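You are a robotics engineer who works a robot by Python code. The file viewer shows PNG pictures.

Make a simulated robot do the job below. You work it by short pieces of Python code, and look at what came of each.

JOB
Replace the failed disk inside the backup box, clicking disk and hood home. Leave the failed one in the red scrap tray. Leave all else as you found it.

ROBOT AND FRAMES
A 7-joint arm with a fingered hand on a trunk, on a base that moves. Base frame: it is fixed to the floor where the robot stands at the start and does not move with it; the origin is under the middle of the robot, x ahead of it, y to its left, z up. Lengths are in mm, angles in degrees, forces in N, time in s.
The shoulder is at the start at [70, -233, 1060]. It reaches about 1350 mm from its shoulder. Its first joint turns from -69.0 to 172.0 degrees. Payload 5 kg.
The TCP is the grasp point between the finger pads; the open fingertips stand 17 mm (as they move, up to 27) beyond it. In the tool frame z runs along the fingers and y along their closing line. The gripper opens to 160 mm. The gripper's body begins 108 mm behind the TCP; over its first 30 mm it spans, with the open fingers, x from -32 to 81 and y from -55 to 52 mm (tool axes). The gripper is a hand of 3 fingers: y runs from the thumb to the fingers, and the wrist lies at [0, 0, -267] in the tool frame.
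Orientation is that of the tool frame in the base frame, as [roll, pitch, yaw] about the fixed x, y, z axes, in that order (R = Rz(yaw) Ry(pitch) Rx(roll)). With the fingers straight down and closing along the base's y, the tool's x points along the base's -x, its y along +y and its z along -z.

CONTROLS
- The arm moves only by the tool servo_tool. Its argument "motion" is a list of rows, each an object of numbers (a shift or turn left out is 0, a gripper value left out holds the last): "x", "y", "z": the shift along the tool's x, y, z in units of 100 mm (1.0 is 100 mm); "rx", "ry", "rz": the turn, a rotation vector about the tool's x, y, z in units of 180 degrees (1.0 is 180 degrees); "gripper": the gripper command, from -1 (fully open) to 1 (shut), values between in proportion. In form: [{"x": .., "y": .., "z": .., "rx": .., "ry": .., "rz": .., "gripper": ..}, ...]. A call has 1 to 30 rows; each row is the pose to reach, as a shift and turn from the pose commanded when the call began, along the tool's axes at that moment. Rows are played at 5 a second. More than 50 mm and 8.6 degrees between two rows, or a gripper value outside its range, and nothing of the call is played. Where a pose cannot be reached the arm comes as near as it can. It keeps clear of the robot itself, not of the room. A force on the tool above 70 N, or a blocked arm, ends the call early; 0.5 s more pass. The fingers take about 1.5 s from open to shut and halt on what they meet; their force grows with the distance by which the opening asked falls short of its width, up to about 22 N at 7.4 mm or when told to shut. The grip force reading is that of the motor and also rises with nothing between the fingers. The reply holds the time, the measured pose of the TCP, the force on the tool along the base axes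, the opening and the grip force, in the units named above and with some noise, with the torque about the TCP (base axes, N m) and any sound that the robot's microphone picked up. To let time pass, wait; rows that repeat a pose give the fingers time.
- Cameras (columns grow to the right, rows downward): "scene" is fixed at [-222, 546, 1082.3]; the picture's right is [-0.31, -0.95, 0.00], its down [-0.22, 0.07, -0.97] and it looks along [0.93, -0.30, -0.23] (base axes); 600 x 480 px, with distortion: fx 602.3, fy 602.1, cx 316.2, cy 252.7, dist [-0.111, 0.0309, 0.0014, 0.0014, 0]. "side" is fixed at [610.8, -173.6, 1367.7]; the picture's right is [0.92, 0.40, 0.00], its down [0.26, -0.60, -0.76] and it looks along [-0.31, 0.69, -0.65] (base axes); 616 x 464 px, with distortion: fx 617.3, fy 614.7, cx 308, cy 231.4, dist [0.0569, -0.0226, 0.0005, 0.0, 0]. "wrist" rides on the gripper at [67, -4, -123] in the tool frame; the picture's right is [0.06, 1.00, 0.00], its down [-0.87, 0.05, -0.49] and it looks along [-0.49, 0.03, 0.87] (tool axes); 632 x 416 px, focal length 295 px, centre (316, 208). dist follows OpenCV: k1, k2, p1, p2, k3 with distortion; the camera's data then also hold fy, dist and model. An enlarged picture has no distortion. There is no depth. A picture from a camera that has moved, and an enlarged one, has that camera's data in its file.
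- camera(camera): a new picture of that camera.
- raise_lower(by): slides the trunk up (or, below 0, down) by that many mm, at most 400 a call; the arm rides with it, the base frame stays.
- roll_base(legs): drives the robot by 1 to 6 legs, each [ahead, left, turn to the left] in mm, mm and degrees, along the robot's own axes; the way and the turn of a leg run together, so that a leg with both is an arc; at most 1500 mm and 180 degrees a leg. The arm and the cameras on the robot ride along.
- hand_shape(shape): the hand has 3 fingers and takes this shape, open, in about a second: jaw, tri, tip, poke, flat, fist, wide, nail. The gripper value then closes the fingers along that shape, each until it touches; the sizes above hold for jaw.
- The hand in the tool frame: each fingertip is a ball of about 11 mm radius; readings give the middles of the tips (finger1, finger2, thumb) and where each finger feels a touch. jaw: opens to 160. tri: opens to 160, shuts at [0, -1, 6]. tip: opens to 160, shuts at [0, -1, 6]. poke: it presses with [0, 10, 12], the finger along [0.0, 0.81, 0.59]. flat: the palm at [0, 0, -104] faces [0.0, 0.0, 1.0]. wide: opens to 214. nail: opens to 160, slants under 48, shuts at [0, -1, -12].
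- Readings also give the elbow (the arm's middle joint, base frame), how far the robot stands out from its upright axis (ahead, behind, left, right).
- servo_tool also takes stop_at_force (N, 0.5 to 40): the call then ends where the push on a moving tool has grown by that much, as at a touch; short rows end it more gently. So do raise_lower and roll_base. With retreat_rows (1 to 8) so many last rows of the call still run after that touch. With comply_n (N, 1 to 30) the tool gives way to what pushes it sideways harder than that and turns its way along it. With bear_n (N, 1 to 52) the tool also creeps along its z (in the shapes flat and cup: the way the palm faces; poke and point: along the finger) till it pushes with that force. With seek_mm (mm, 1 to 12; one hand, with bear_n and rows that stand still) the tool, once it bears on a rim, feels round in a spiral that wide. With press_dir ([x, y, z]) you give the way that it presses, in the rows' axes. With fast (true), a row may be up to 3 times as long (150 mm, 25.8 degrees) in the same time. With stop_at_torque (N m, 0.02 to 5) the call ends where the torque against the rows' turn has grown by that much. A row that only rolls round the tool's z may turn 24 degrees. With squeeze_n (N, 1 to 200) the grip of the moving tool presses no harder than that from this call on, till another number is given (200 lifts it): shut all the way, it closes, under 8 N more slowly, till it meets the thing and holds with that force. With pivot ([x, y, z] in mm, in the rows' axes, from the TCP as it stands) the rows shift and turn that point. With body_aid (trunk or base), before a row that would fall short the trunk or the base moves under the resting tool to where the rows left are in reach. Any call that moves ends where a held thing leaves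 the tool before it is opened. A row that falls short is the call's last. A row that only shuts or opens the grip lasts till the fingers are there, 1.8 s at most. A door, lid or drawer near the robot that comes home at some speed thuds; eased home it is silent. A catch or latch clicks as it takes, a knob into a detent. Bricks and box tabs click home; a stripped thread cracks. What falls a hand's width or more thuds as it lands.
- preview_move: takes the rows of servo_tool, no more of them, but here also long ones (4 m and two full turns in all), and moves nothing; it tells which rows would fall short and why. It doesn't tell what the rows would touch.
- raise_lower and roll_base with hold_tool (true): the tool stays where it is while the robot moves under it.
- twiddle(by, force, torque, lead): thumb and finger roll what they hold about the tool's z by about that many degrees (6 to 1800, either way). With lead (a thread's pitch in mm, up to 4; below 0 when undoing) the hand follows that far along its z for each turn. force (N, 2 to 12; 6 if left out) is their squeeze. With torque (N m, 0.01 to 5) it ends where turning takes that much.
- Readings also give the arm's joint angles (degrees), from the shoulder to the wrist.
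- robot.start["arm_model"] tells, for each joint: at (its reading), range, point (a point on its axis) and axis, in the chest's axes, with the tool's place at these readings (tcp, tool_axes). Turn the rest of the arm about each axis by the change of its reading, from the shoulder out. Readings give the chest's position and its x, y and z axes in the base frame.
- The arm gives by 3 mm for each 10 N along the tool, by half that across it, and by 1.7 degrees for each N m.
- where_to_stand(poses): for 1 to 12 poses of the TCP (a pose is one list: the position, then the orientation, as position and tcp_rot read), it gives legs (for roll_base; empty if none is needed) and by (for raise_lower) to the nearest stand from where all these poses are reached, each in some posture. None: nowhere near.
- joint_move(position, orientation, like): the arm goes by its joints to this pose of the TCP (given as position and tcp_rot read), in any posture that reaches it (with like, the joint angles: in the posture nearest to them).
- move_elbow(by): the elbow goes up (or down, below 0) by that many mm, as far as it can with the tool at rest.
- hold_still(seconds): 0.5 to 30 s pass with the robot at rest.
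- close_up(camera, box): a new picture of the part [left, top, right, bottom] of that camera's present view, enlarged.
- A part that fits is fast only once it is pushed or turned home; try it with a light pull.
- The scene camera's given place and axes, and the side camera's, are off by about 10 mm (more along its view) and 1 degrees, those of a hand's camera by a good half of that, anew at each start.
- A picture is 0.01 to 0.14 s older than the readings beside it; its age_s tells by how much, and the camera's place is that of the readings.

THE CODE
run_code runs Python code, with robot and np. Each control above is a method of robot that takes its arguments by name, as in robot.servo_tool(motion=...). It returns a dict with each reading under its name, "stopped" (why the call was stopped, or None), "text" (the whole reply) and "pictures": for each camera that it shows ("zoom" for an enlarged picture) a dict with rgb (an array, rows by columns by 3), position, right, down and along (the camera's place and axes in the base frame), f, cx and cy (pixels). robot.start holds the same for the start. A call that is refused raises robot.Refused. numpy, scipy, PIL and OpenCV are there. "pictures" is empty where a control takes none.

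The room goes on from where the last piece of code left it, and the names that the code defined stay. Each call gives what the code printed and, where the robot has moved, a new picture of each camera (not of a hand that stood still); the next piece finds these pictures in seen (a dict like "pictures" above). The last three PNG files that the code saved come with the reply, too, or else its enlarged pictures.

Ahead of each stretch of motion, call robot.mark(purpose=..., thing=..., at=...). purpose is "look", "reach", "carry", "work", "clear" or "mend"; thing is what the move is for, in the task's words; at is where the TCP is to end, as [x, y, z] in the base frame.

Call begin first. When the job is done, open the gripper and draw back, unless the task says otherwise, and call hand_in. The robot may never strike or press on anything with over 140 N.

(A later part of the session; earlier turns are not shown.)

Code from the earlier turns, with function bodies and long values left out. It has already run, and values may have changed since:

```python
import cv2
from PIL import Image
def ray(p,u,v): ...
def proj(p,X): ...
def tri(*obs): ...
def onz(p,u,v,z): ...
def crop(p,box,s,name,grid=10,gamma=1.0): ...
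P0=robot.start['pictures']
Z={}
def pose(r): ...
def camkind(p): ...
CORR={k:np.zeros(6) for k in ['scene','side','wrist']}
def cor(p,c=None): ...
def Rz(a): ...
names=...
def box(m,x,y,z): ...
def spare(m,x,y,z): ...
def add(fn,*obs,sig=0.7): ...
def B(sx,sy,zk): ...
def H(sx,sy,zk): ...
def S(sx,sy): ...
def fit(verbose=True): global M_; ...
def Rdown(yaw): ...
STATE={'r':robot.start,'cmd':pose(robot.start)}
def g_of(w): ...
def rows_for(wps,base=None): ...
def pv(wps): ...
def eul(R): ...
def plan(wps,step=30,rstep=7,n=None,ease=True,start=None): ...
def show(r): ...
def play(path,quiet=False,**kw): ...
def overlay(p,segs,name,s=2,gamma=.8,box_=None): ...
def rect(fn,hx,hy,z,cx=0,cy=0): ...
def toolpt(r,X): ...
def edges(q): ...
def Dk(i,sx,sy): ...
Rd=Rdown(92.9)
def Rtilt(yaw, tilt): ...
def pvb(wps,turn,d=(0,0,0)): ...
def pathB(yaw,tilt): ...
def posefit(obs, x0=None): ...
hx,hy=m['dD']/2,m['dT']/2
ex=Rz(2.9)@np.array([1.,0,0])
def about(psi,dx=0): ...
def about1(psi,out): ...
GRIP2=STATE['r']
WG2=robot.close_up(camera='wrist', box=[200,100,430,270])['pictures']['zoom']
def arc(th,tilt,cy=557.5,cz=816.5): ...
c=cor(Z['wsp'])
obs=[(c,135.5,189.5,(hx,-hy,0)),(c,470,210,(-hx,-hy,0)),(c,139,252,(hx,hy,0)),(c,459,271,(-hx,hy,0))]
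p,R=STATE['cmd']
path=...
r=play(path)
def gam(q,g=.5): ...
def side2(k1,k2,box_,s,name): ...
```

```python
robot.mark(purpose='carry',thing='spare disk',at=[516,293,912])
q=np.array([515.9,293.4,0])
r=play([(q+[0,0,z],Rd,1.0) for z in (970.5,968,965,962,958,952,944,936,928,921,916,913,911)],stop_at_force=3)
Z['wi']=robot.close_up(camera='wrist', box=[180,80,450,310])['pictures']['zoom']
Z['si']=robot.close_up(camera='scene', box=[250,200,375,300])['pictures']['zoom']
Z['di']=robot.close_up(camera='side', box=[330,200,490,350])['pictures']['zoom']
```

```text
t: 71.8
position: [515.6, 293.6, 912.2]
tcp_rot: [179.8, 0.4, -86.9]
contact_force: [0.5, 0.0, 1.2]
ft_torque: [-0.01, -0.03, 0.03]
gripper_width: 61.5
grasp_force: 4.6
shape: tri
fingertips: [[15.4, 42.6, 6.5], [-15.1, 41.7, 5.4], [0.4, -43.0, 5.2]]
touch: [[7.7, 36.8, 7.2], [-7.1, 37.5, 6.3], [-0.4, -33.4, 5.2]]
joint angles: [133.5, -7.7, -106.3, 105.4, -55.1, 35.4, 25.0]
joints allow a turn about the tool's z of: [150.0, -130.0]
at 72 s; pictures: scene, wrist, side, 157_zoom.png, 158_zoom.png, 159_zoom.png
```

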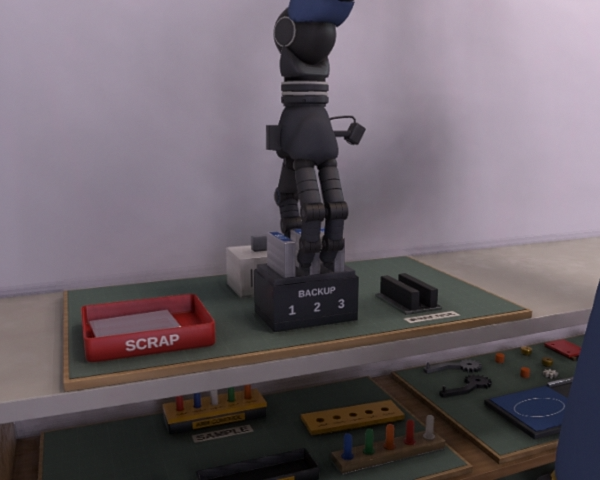

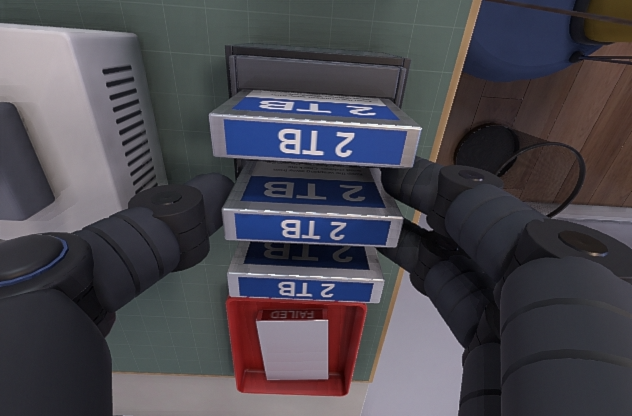

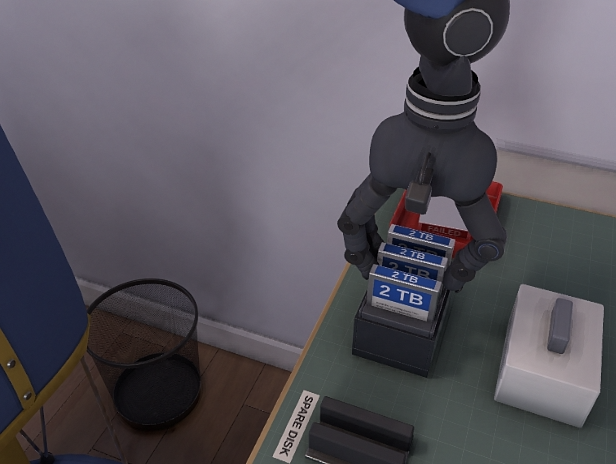

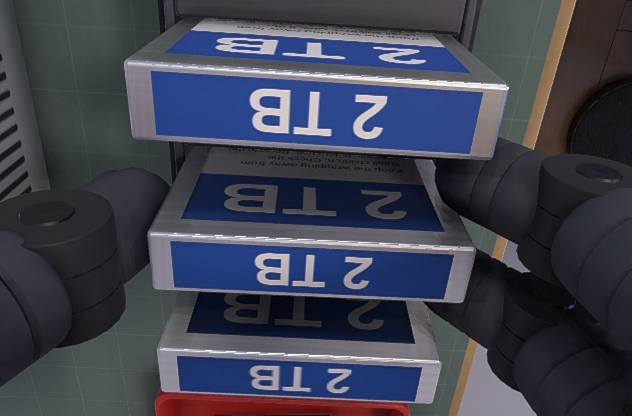

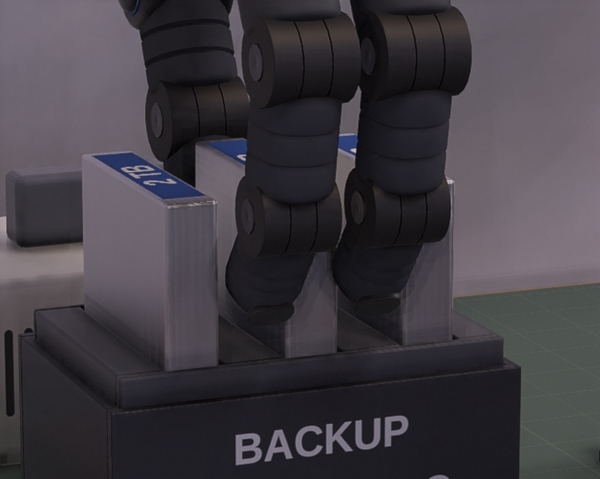

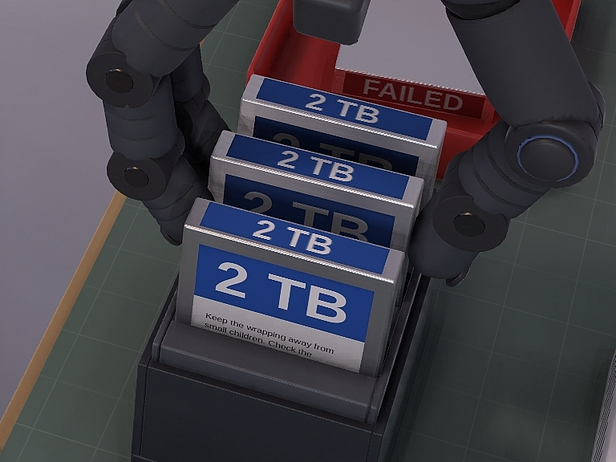

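```python
robot.mark(purpose='clear',thing='spare disk',at=[512,293,948])
p=np.array([515.9,293.4,911.5])
r=play([(p,Rd,g_of(67)),(p,Rd,g_of(73)),(p,Rd,g_of(76))])
if 'touch' not in r:
    robot.mark(purpose='work',thing='spare disk',at=[464,291,940])
    tc=np.array([514.4,293.4,0])-ex*50.5
    path=plan([(p+[0,0,26],Rd,None),(p+[-6,-0.3,41],Rd,None),([485,291.8,957],Rd,None),(tc+[0,0,950],Rd,None)],step=14)
    print([q[0].round().tolist() for q in path])
    r=play(path)
    Z['wi']=robot.close_up(camera='wrist', box=[80,80,400,310])['pictures']['zoom']
    Z['di']=robot.close_up(camera='side', box=[310,170,490,330])['pictures']['zoom']
    Z['si']=robot.close_up(camera='scene', box=[250,180,375,280])['pictures']['zoom']
```

```text
t: 73.3
position: [515.5, 293.6, 912.2]
tcp_rot: [179.8, 0.4, -86.9]
contact_force: [-0.3, 0.4, -0.4]
mean force: [-0.14, 0.09, -0.53]
ft_torque: [0.04, -0.02, -0.02]
gripper_width: 75.4
grasp_force: 0.1
shape: tri
fingertips: [[15.3, 48.6, 6.3], [-14.5, 47.7, 5.8], [0.5, -50.0, 5.0]]
joint angles: [133.5, -7.7, -106.3, 105.3, -55.1, 35.4, 25.0]
joints allow a turn about the tool's z of: [150.0, -130.0]
[[516.0, 293.0, 916.0], [516.0, 293.0, 925.0], [516.0, 293.0, 938.0], [512.0, 293.0, 951.0], [503.0, 293.0, 955.0], [489.0, 292.0, 957.0], [477.0, 291.0, 956.0], [468.0, 291.0, 952.0], [464.0, 291.0, 950.0]]
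t: 75.4
position: [463.3, 291.0, 951.1]
tcp_rot: [179.9, 0.4, -86.9]
contact_force: [-0.3, 0.7, 0.3]
ft_torque: [0.0, -0.02, -0.01]
gripper_width: 75.4
grasp_force: 0.0
shape: tri
fingertips: [[15.3, 48.6, 6.3], [-14.5, 47.7, 5.8], [0.5, -50.0, 5.0]]
joint angles: [136.4, -6.5, -101.1, 109.2, -56.2, 37.4, 29.6]
joints allow a turn about the tool's z of: [150.0, -200.0]
at 75 s; pictures: scene, wrist, side, 163_zoom.png, 164_zoom.png, 165_zoom.png
```

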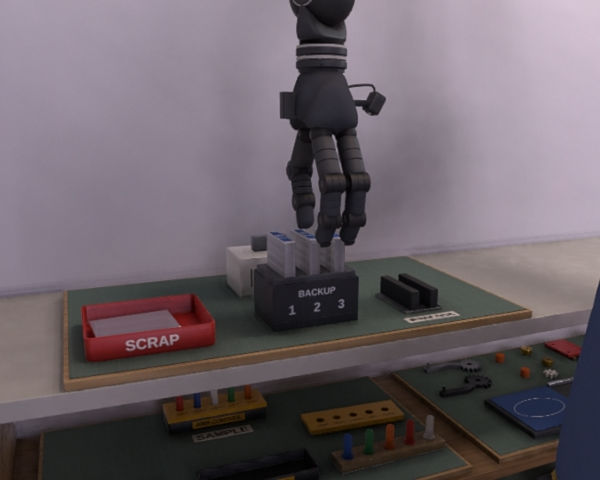

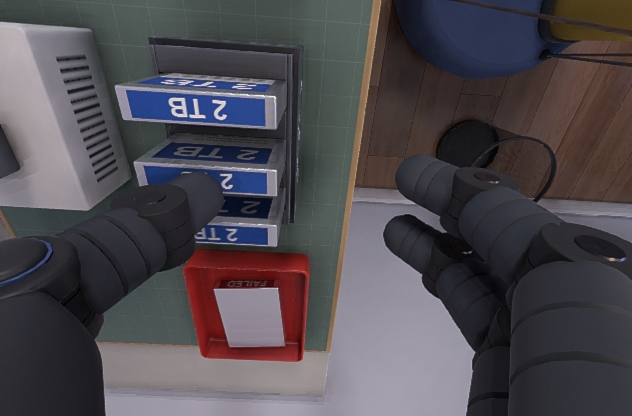

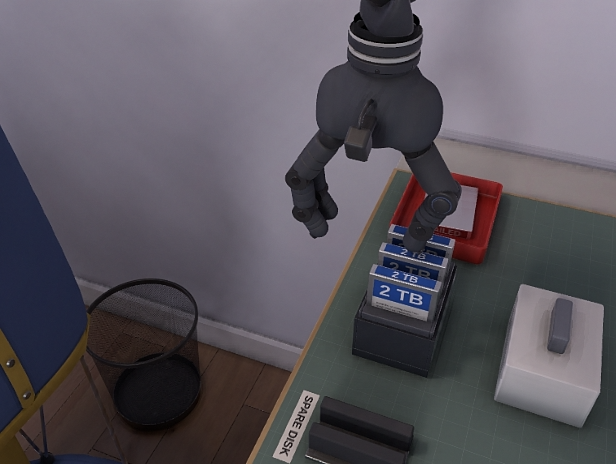

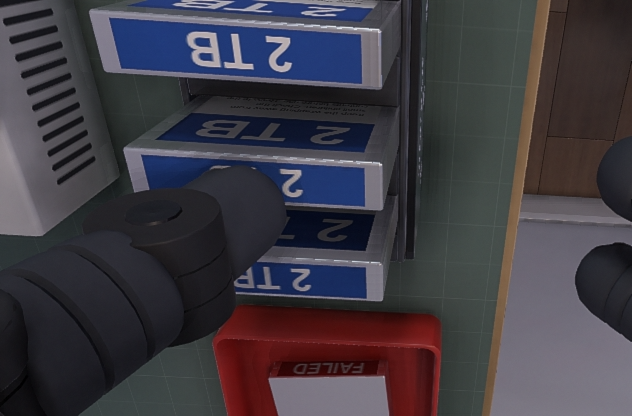

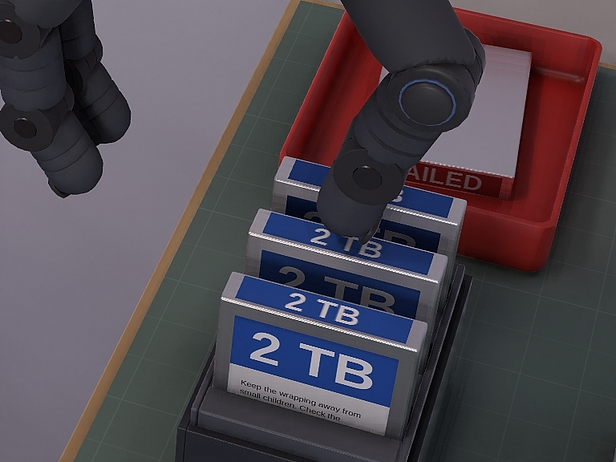

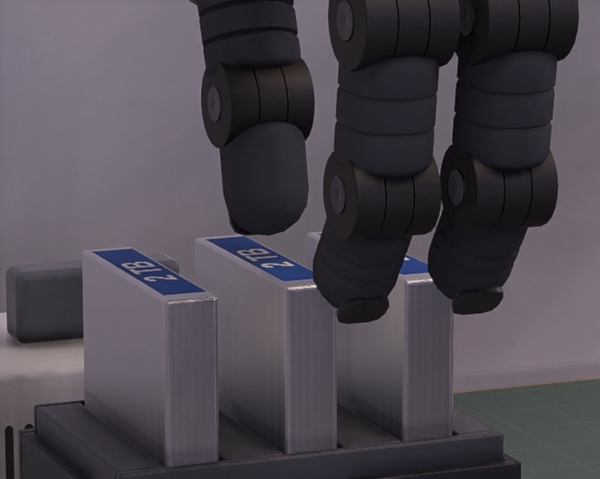

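```python
robot.mark(purpose='work',thing='spare disk',at=[464,291,940])
p,R=STATE['cmd']
Z['sA']=robot.close_up(camera='scene', box=[255,215,355,295])['pictures']['zoom']
r=play([(np.array([p[0],p[1],z]),Rd,None) for z in (947,944.5,942.5,941,939.5,938,936.5,935,933.5,932)],stop_at_force=20)
Z['sB']=robot.close_up(camera='scene', box=[255,215,355,295])['pictures']['zoom']
side2('sA','sB',[0,40,600,260],2,'a.png')
```

```text
t: 78.0
position: [465.6, 290.2, 943.0]
tcp_rot: [-179.0, 0.2, -87.1]
contact_force: [0.7, 0.8, 3.2]
ft_torque: [0.0, -0.19, 0.04]
gripper_width: 77.3
grasp_force: 0.1
shape: tri
fingertips: [[15.3, 48.6, 6.3], [-14.5, 47.7, 5.8], [0.1, -50.6, 5.5]]
touch: [-, -, [2.4, -57.4, 17.8]]
joint angles: [136.1, -7.0, -101.2, 109.6, -56.5, 35.7, 30.3]
joints allow a turn about the tool's z of: [140.0, -200.0]
heard: snap
stopped in row 10: the force on the tool changed by as much as was asked; the commanded pose now lies on the row's line, as far along as the tool got
at 78 s; pictures: scene, wrist, side, a.png
```

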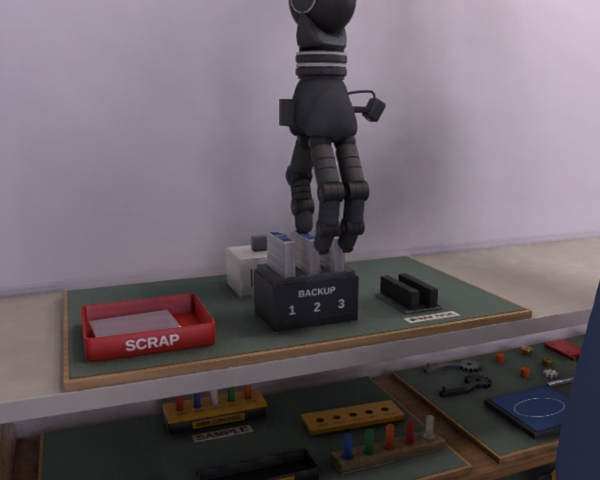

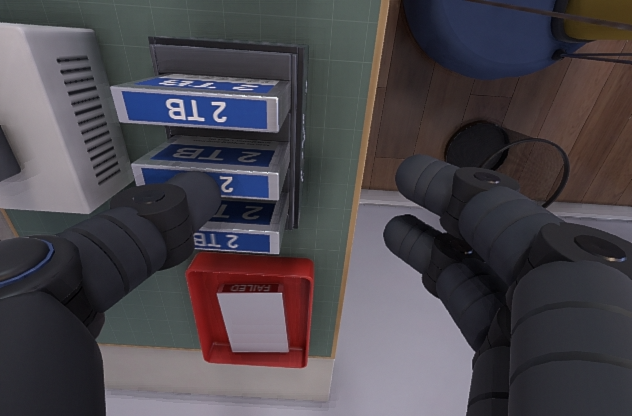

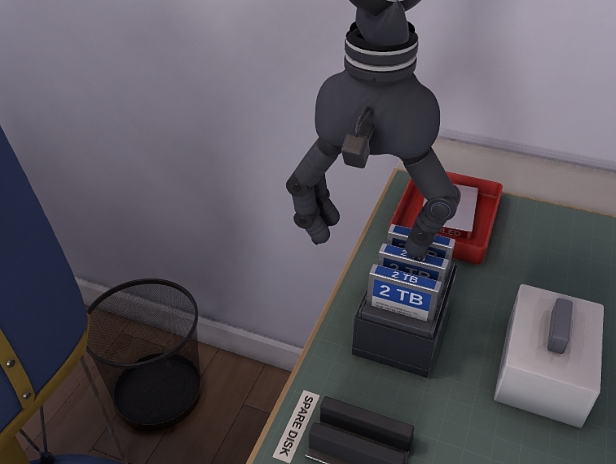

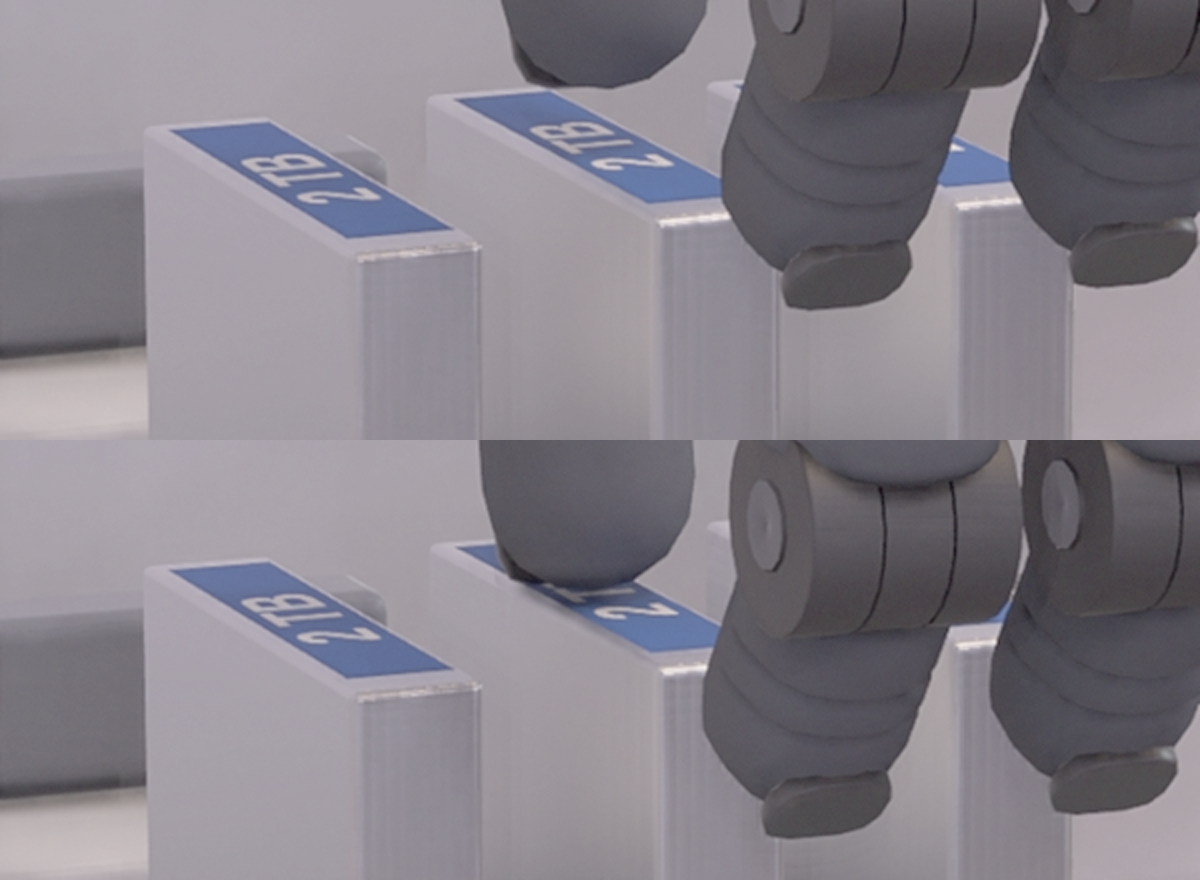

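```python
robot.mark(purpose='reach',thing='spare disk',at=[516,293,915])
p,R=STATE['cmd']
path=plan([([468,291,953],Rd,g_of(78)),([495,292.3,956],Rd,g_of(82)),([513,293.3,951],Rd,g_of(82)),([515.8,293.5,936],Rd,g_of(82)),([515.9,293.5,915],Rd,g_of(80))],step=14)
print([q[0].round().tolist() for q in path])
r=play(path)
p,R=STATE['cmd']
Z['wq']=robot.close_up(camera='wrist', box=[200,100,430,270])['pictures']['zoom']
c=cor(Z['wq']);print(toolpt(r,[514.4,293.4,925.6]))
```

```text
[[466.0, 291.0, 949.0], [470.0, 291.0, 954.0], [483.0, 292.0, 956.0], [497.0, 292.0, 956.0], [511.0, 293.0, 952.0], [515.0, 293.0, 943.0], [516.0, 294.0, 929.0], [516.0, 294.0, 920.0], [516.0, 294.0, 915.0]]
t: 80.2
position: [513.3, 293.2, 913.1]
tcp_rot: [178.8, 0.1, -87.1]
contact_force: [-0.9, 0.5, -0.7]
ft_torque: [-0.01, -0.01, -0.04]
gripper_width: 80.5
grasp_force: 0.0
shape: tri
fingertips: [[14.2, 50.9, 5.9], [-15.2, 51.4, 6.3], [-0.3, -52.3, 4.9]]
joint angles: [133.0, -7.8, -106.0, 104.9, -55.6, 36.2, 24.9]
joints allow a turn about the tool's z of: [150.0, -130.0]
[ -0.2  -0.8 -12.5]
at 80 s; pictures: scene, wrist, side, 172_zoom.png
```

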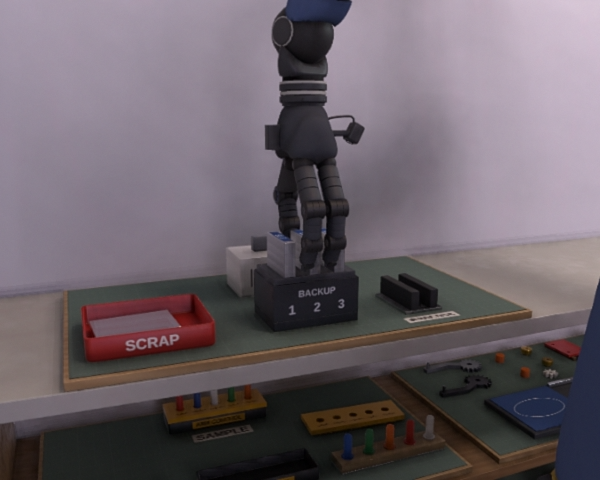

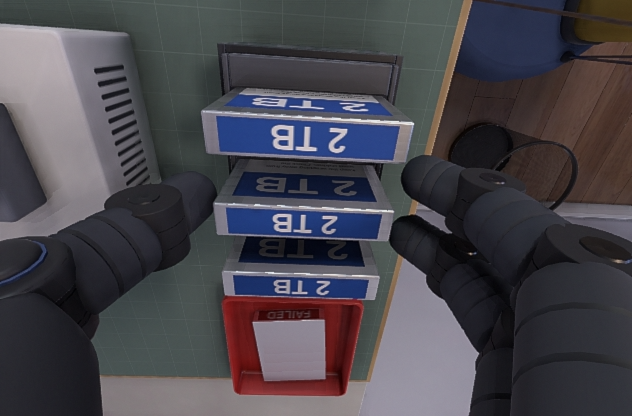

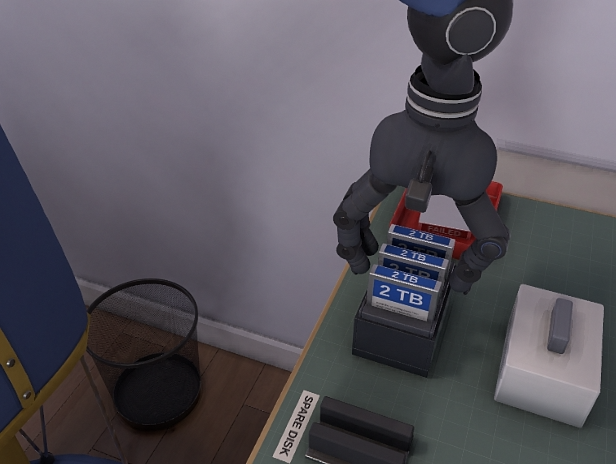

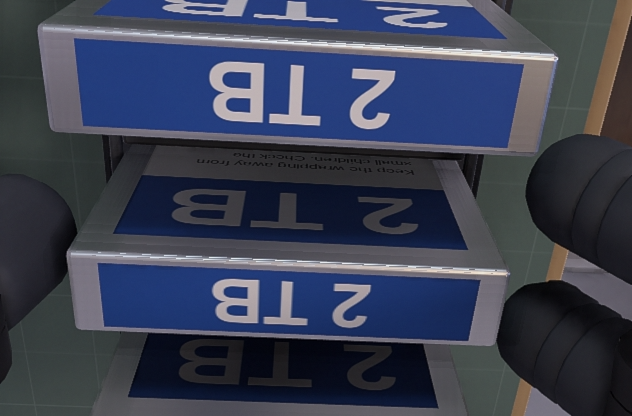

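```python
STATE['cmd']=pose(STATE['r'])
p=np.array([516.4,293.4,913.])
r=play([(p,Rd,g_of(76)),(p,Rd,1.0),(p,Rd,1.0)],squeeze_n=4.5)
Z['sA']=robot.close_up(camera='side', box=[360,215,480,305])['pictures']['zoom']
robot.mark(purpose='work',thing='spare disk',at=[516,293,914])
r=play([(p+[0,0,dz],Rd,1.0) for dz in (0.5,1.0,1.4,1.4,1.4,1.4)])
Z['sB']=robot.close_up(camera='side', box=[360,215,480,305])['pictures']['zoom']
side2('sA','sB',[0,0,616,400],1.5,'a.png')
```

```text
t: 81.8
position: [517.8, 295.8, 913.4]
tcp_rot: [179.9, -0.3, -87.1]
contact_force: [-0.1, 0.9, -0.4]
mean force: [-0.5, 0.2, 0.07]
ft_torque: [-0.01, 0.04, 0.0]
gripper_width: 61.5
grasp_force: 0.0
shape: tri
fingertips: [[15.7, 46.3, 7.4], [-14.7, 36.0, 7.3], [-0.2, -44.5, 5.6]]
touch: [[8.7, 37.5, 6.1], [-11.1, 37.2, 5.0], -]
joint angles: [133.4, -8.2, -106.3, 104.8, -55.9, 35.6, 24.8]
joints allow a turn about the tool's z of: [150.0, -120.0]
t: 83.5
position: [517.2, 294.2, 914.2]
tcp_rot: [180.0, -0.3, -87.1]
contact_force: [-2.0, 0.8, -0.9]
mean force: [-1.44, 2.21, -0.38]
ft_torque: [-0.01, -0.01, -0.02]
gripper_width: 54.3
grasp_force: 4.6
shape: tri
fingertips: [[15.1, 43.3, 6.3], [-14.8, 23.6, 6.2], [0.8, -43.1, 5.1]]
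touch: [[8.1, 37.5, 6.1], [-8.9, 27.1, 1.8], [-0.2, -31.3, 4.5]]
joint angles: [133.5, -8.1, -106.2, 104.8, -56.0, 35.7, 24.8]
joints allow a turn about the tool's z of: [150.0, -120.0]
at 83 s; pictures: scene, wrist, side, a.png
```

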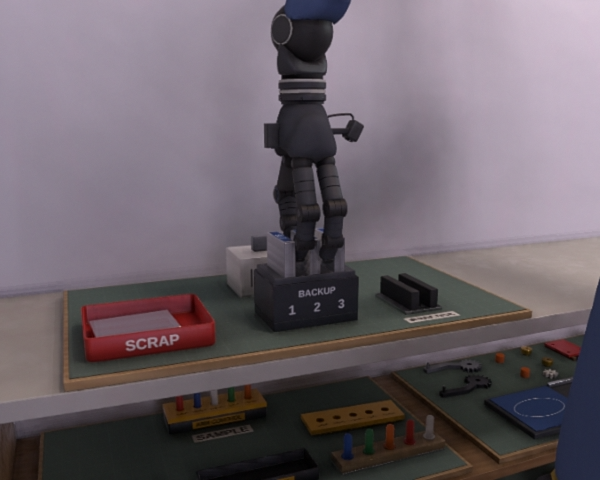

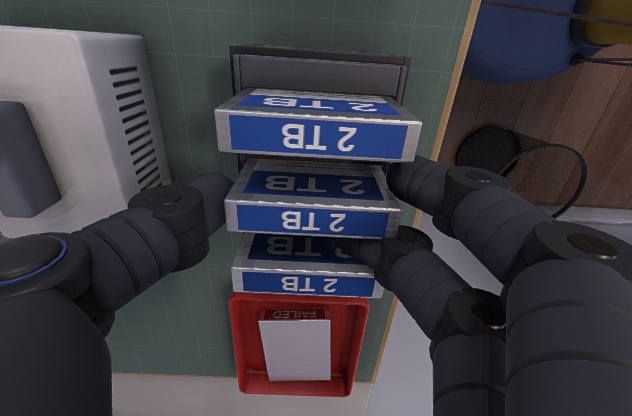

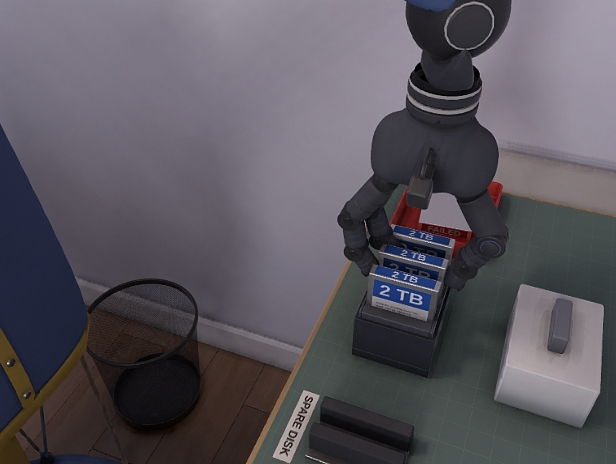

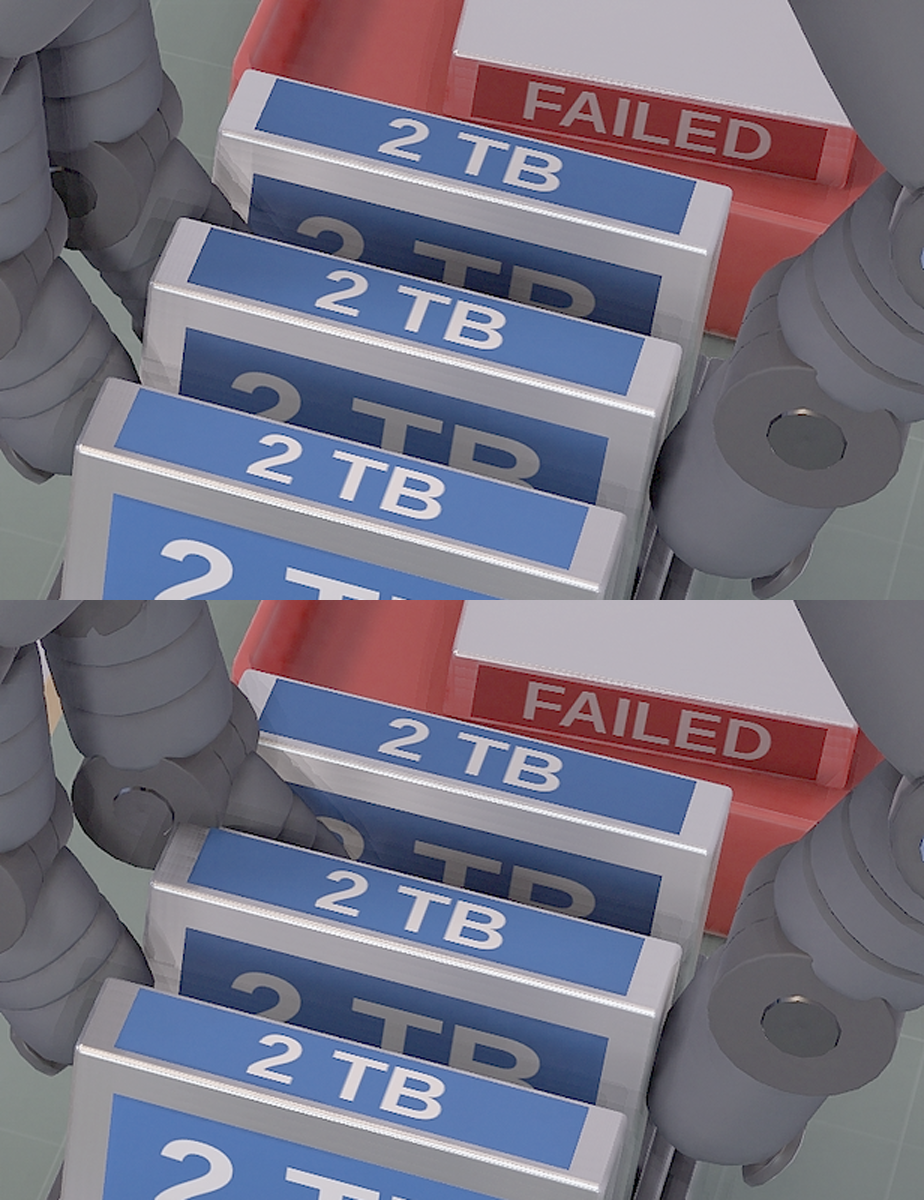

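```python
robot.mark(purpose='mend',thing='spare disk',at=[516,293,914])
p,R=STATE['cmd']
r=play([(p,Rd,g_of(w_)) for w_ in (50,58,66,72,76)]+[(p+[-0.7,-1.0,-0.5],Rd,g_of(76))]*3)
Z['wq']=robot.close_up(camera='wrist', box=[200,100,430,270])['pictures']['zoom']
crop(Z['wq'],[0,0,632,416],2,'a.png',grid=20,gamma=.7)
```

```text
t: 90.8
position: [517.3, 291.8, 914.0]
tcp_rot: [179.9, -0.3, -87.1]
contact_force: [-0.1, 0.1, 0.0]
mean force: [-0.17, -0.27, 0.01]
ft_torque: [0.0, 0.02, -0.05]
gripper_width: 75.5
grasp_force: 0.0
shape: tri
fingertips: [[14.9, 47.6, 6.5], [-15.1, 49.1, 5.7], [-0.1, -48.8, 4.9]]
joint angles: [133.5, -8.0, -106.2, 105.0, -56.0, 35.6, 24.7]
joints allow a turn about the tool's z of: [150.0, -130.0]
at 91 s; pictures: scene, wrist, side, a.png
```

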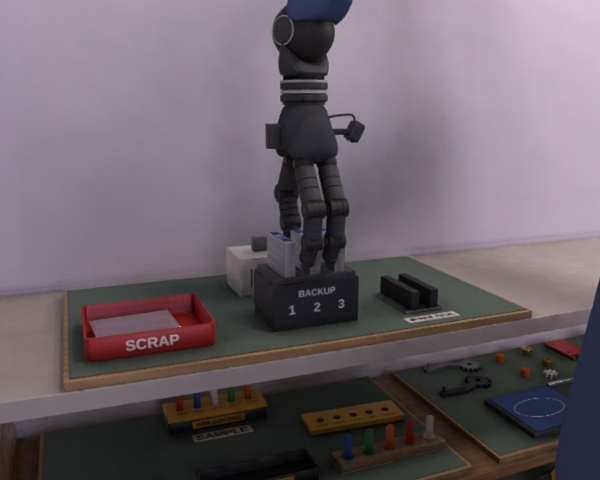

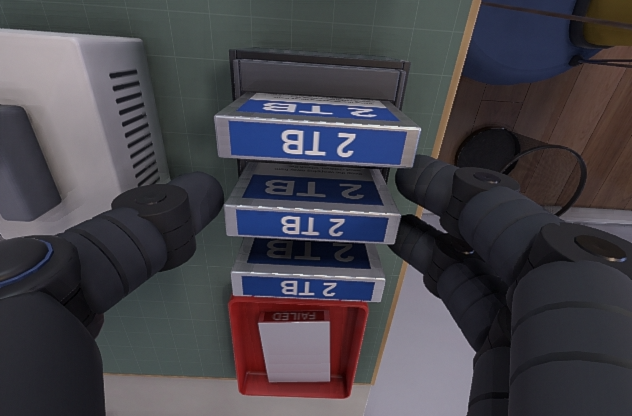

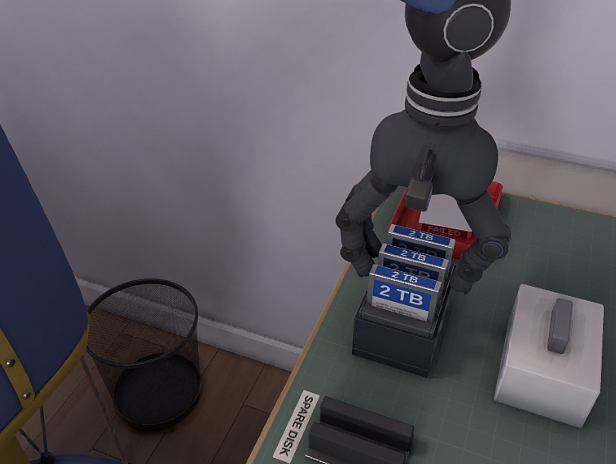

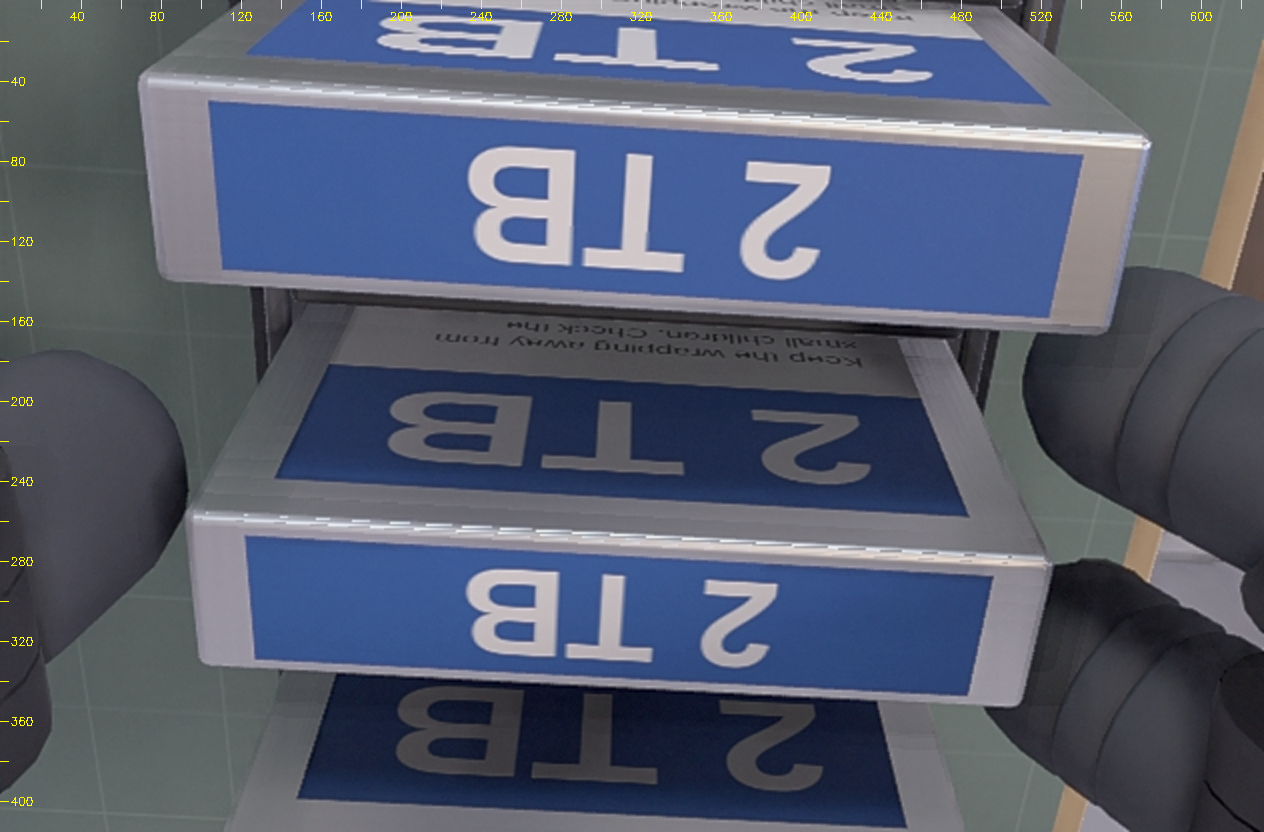

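```python
def intool(q,r,cs,w_=69.6):
    c=cor(q);best=None
    for z in np.arange(900,960,.05):
        X=[ray(c,u,v) for u,v in cs];X=[o+d*(z-o[2])/d[2] for o,d in X]
        e=abs((np.linalg.norm(X[0]-X[1])+np.linalg.norm(X[2]-X[3]))/2-w_)
        if best is None or e<best[0]: best=(e,X)
    X=best[1];p,R=pose(r);T=[R.T@(x-p) for x in X]
    return np.mean(T,0).round(2), ((T[1]+T[3])/2).round(2), ((T[0]+T[2])/2).round(2)
print(intool(WG2,GRIP2,[(86.5,262.5),(531,285),(96,340),(516,360)]))
print(intool(Z['wq'],STATE['r'],[(93,255),(526,281),(100,332),(511,353)]))
```

```text
(array([  0.36,   2.28, -14.5 ]), array([  0.51,  37.07, -14.57]), array([  0.22, -32.52, -14.44]))
(array([ -1.65,   3.24, -11.75]), array([ -1.81,  38.04, -11.69]), array([ -1.48, -31.56, -11.81]))
at 91 s; pictures: none, as the robot has not moved
```

```python
p_,R_=pose(robot.start); w0=P0['wrist']
CAMT=dict(position=R_.T@(w0['position']-p_),right=R_.T@w0['right'],down=R_.T@w0['down'],along=R_.T@w0['along'])
print(CAMT)
def toolcam(q):
    c=dict(q);c.update(CAMT);return cor(c,CORR['wrist'])
def intool2(q,cs,w_=69.6):
    c=toolcam(q);best=None
    for z in np.arange(-40,60,.02):
        X=[ray(c,u,v) for u,v in cs];X=[o+d*(z-o[2])/d[2] for o,d in X]
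        e=abs((np.linalg.norm(X[0]-X[1])+np.linalg.norm(X[2]-X[3]))/2-w_)
        if best is None or e<best[0]: best=(e,X)
    T=best[1]
    return np.mean(T,0).round(2), ((T[1]+T[3])/2).round(2), ((T[0]+T[2])/2).round(2)
print(intool2(WG2,[(86.5,262.5),(531,285),(96,340),(516,360)]))
print(intool2(Z['wq'],[(93,255),(526,281),(100,332),(511,353)]))
print(Z['wq']['position'], pose(STATE['r'])[0]+pose(STATE['r'])[1]@CAMT['position'])
```

```text
{'position': array([  65.62162254,   -4.3       , -120.67167296]), 'right': array([ 6.28017118e-02,  9.98000000e-01, -3.80783436e-04]), 'down': array([-0.86828393,  0.0544    , -0.49313388]), 'along': array([-0.49213982,  0.0313    ,  0.86998741])}
(array([ -0.67,   2.49, -13.62]), array([ -0.53,  37.29, -13.62]), array([ -0.82, -32.32, -13.62]))
(array([ -1.26,   2.52, -10.78]), array([ -1.37,  37.32, -10.78]), array([ -1.15, -32.28, -10.78]))
[ 524.4  227.7 1036.1] [ 525.09280975  227.12250163 1035.00592267]
at 91 s; pictures: none, as the robot has not moved
```

```python
p,R=STATE['cmd']
robot.mark(purpose='work',thing='spare disk',at=[517,293,915])
r=play([(p,Rd,1.0)]*4,squeeze_n=4.5)
ft=r['fingertips']
if min(ft[0][1],ft[1][1])>39:
    Z['sA']=robot.close_up(camera='side', box=[360,215,480,305])['pictures']['zoom']
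    r=play([(p+[0,0,dz],Rd,1.0) for dz in (0.6,1.2,1.7,1.7,1.7,1.7)])
    Z['sB']=robot.close_up(camera='side', box=[360,215,480,305])['pictures']['zoom']
    side2('sA','sB',[0,0,616,400],1.5,'a.png')
```

```text
t: 92.2
position: [517.4, 291.9, 913.8]
tcp_rot: [180.0, -0.3, -87.1]
contact_force: [0.2, 0.3, 0.5]
mean force: [0.27, -0.27, 0.03]
ft_torque: [-0.01, -0.04, 0.01]
gripper_width: 62.4
grasp_force: 3.9
shape: tri
fingertips: [[15.0, 40.7, 5.6], [-14.9, 42.6, 6.2], [0.6, -42.4, 4.3]]
touch: [[6.8, 37.0, 6.1], [-6.8, 38.4, 6.3], [-0.2, -33.4, 4.5]]
joint angles: [133.5, -8.0, -106.2, 105.0, -56.0, 35.6, 24.7]
joints allow a turn about the tool's z of: [150.0, -130.0]
t: 93.5
position: [516.9, 292.0, 914.2]
tcp_rot: [180.0, -0.3, -87.1]
contact_force: [1.4, -1.2, -1.8]
mean force: [1.83, -0.8, -1.87]
ft_torque: [0.0, -0.03, -0.02]
gripper_width: 62.4
grasp_force: 4.4
shape: tri
fingertips: [[15.3, 39.4, 6.5], [-15.0, 41.6, 6.4], [0.6, -42.4, 4.3]]
touch: [[7.1, 36.9, 5.4], [-8.6, 36.8, 6.3], [0.4, -32.4, 5.5]]
joint angles: [133.5, -8.0, -106.1, 105.1, -56.0, 35.6, 24.8]
joints allow a turn about the tool's z of: [150.0, -130.0]
at 94 s; pictures: scene, wrist, side, a.png
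```

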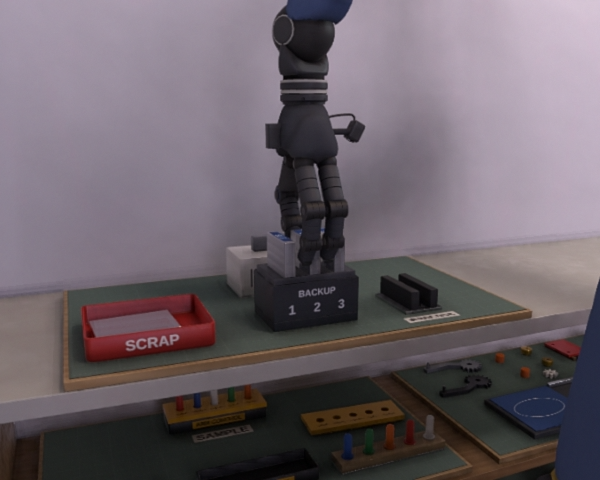

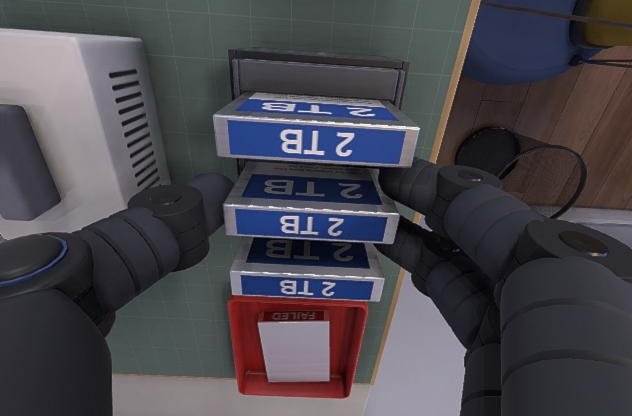

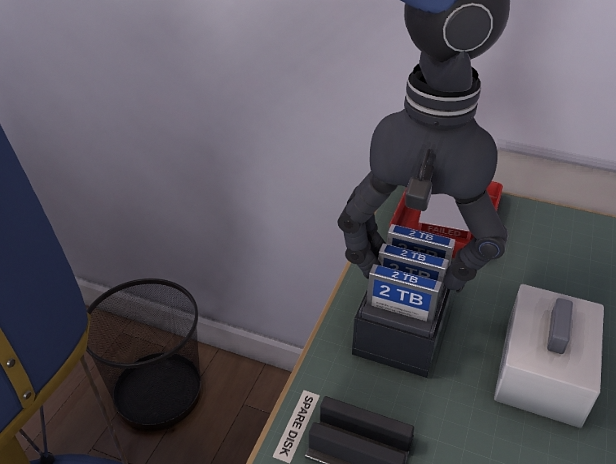

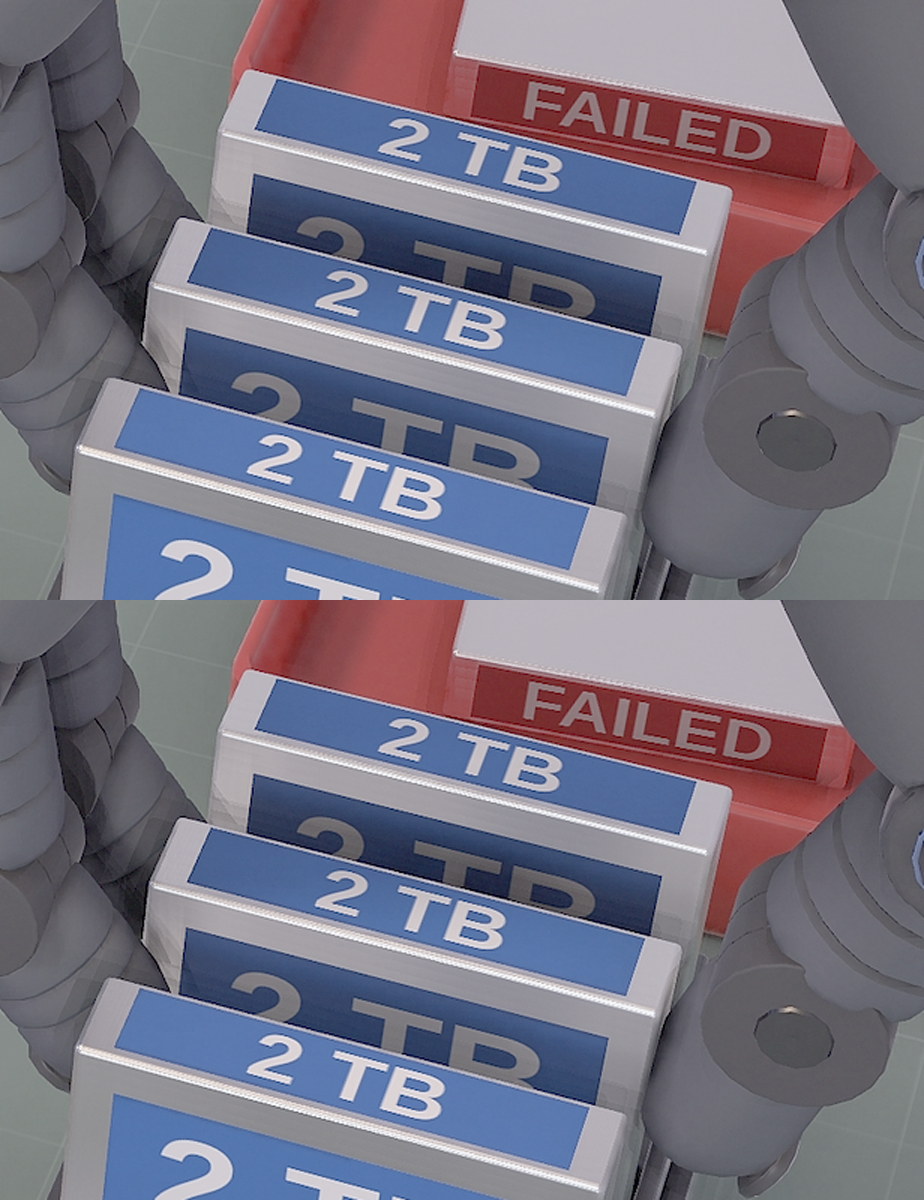

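```python
robot.mark(purpose='clear',thing='spare disk',at=[517,293,914])
p,R=STATE['cmd'];p=p-[0,0,1.7]
r=play([(p,Rd,g_of(66)),(p,Rd,g_of(72)),(p,Rd,g_of(78))])
Z['dh']=robot.close_up(camera='side', box=[470,270,616,440])['pictures']['zoom']
Z['sh']=robot.close_up(camera='scene', box=[215,220,375,340])['pictures']['zoom']
Z['db']=robot.close_up(camera='side', box=[330,210,490,385])['pictures']['zoom']
def hoodf(c,yaw): return lambda m,x,y,z: np.array([c[0],c[1],0])+Rz(yaw)@np.array([x,y,z])
m=names;dzh=m['z0']-m['zs']
hf=hoodf((666.8,301.5),2.8)
segs=rect(hf,m['D']/2,m['W']/2,m['zt']+dzh)+rect(hf,m['hT']/2,m['hL']/2,m['zh']+dzh)+rect(hf,m['D']/2,m['W']/2,m['z0'])
overlay(Z['dh'],segs,'a.png')
bf=hoodf((514.4,293.5),2.9)
segs2=rect(bf,m['D']/2,m['W']/2,m['zs'])+rect(bf,m['D']/2,m['W']/2,m['z0'])
for i in (-1,0,1): segs2+=rect(bf,hx,hy,m['zd'],0,i*m['pitch'])
overlay(Z['db'],segs2,'b.png');overlay(Z['sh'],segs+segs2,'c.png')
```

```text
t: 94.8
position: [516.8, 292.0, 914.3]
tcp_rot: [179.9, -0.3, -87.1]
contact_force: [-0.2, -0.4, 0.1]
mean force: [-0.13, -0.14, -0.24]
ft_torque: [-0.01, -0.03, 0.0]
gripper_width: 76.8
grasp_force: 0.0
shape: tri
fingertips: [[14.8, 49.5, 5.4], [-14.7, 49.3, 6.2], [-1.0, -51.3, 4.3]]
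joint angles: [133.5, -8.0, -106.1, 105.1, -56.0, 35.6, 24.8]
joints allow a turn about the tool's z of: [150.0, -130.0]
at 95 s; pictures: scene, wrist, side, a.png, b.png, c.png
```

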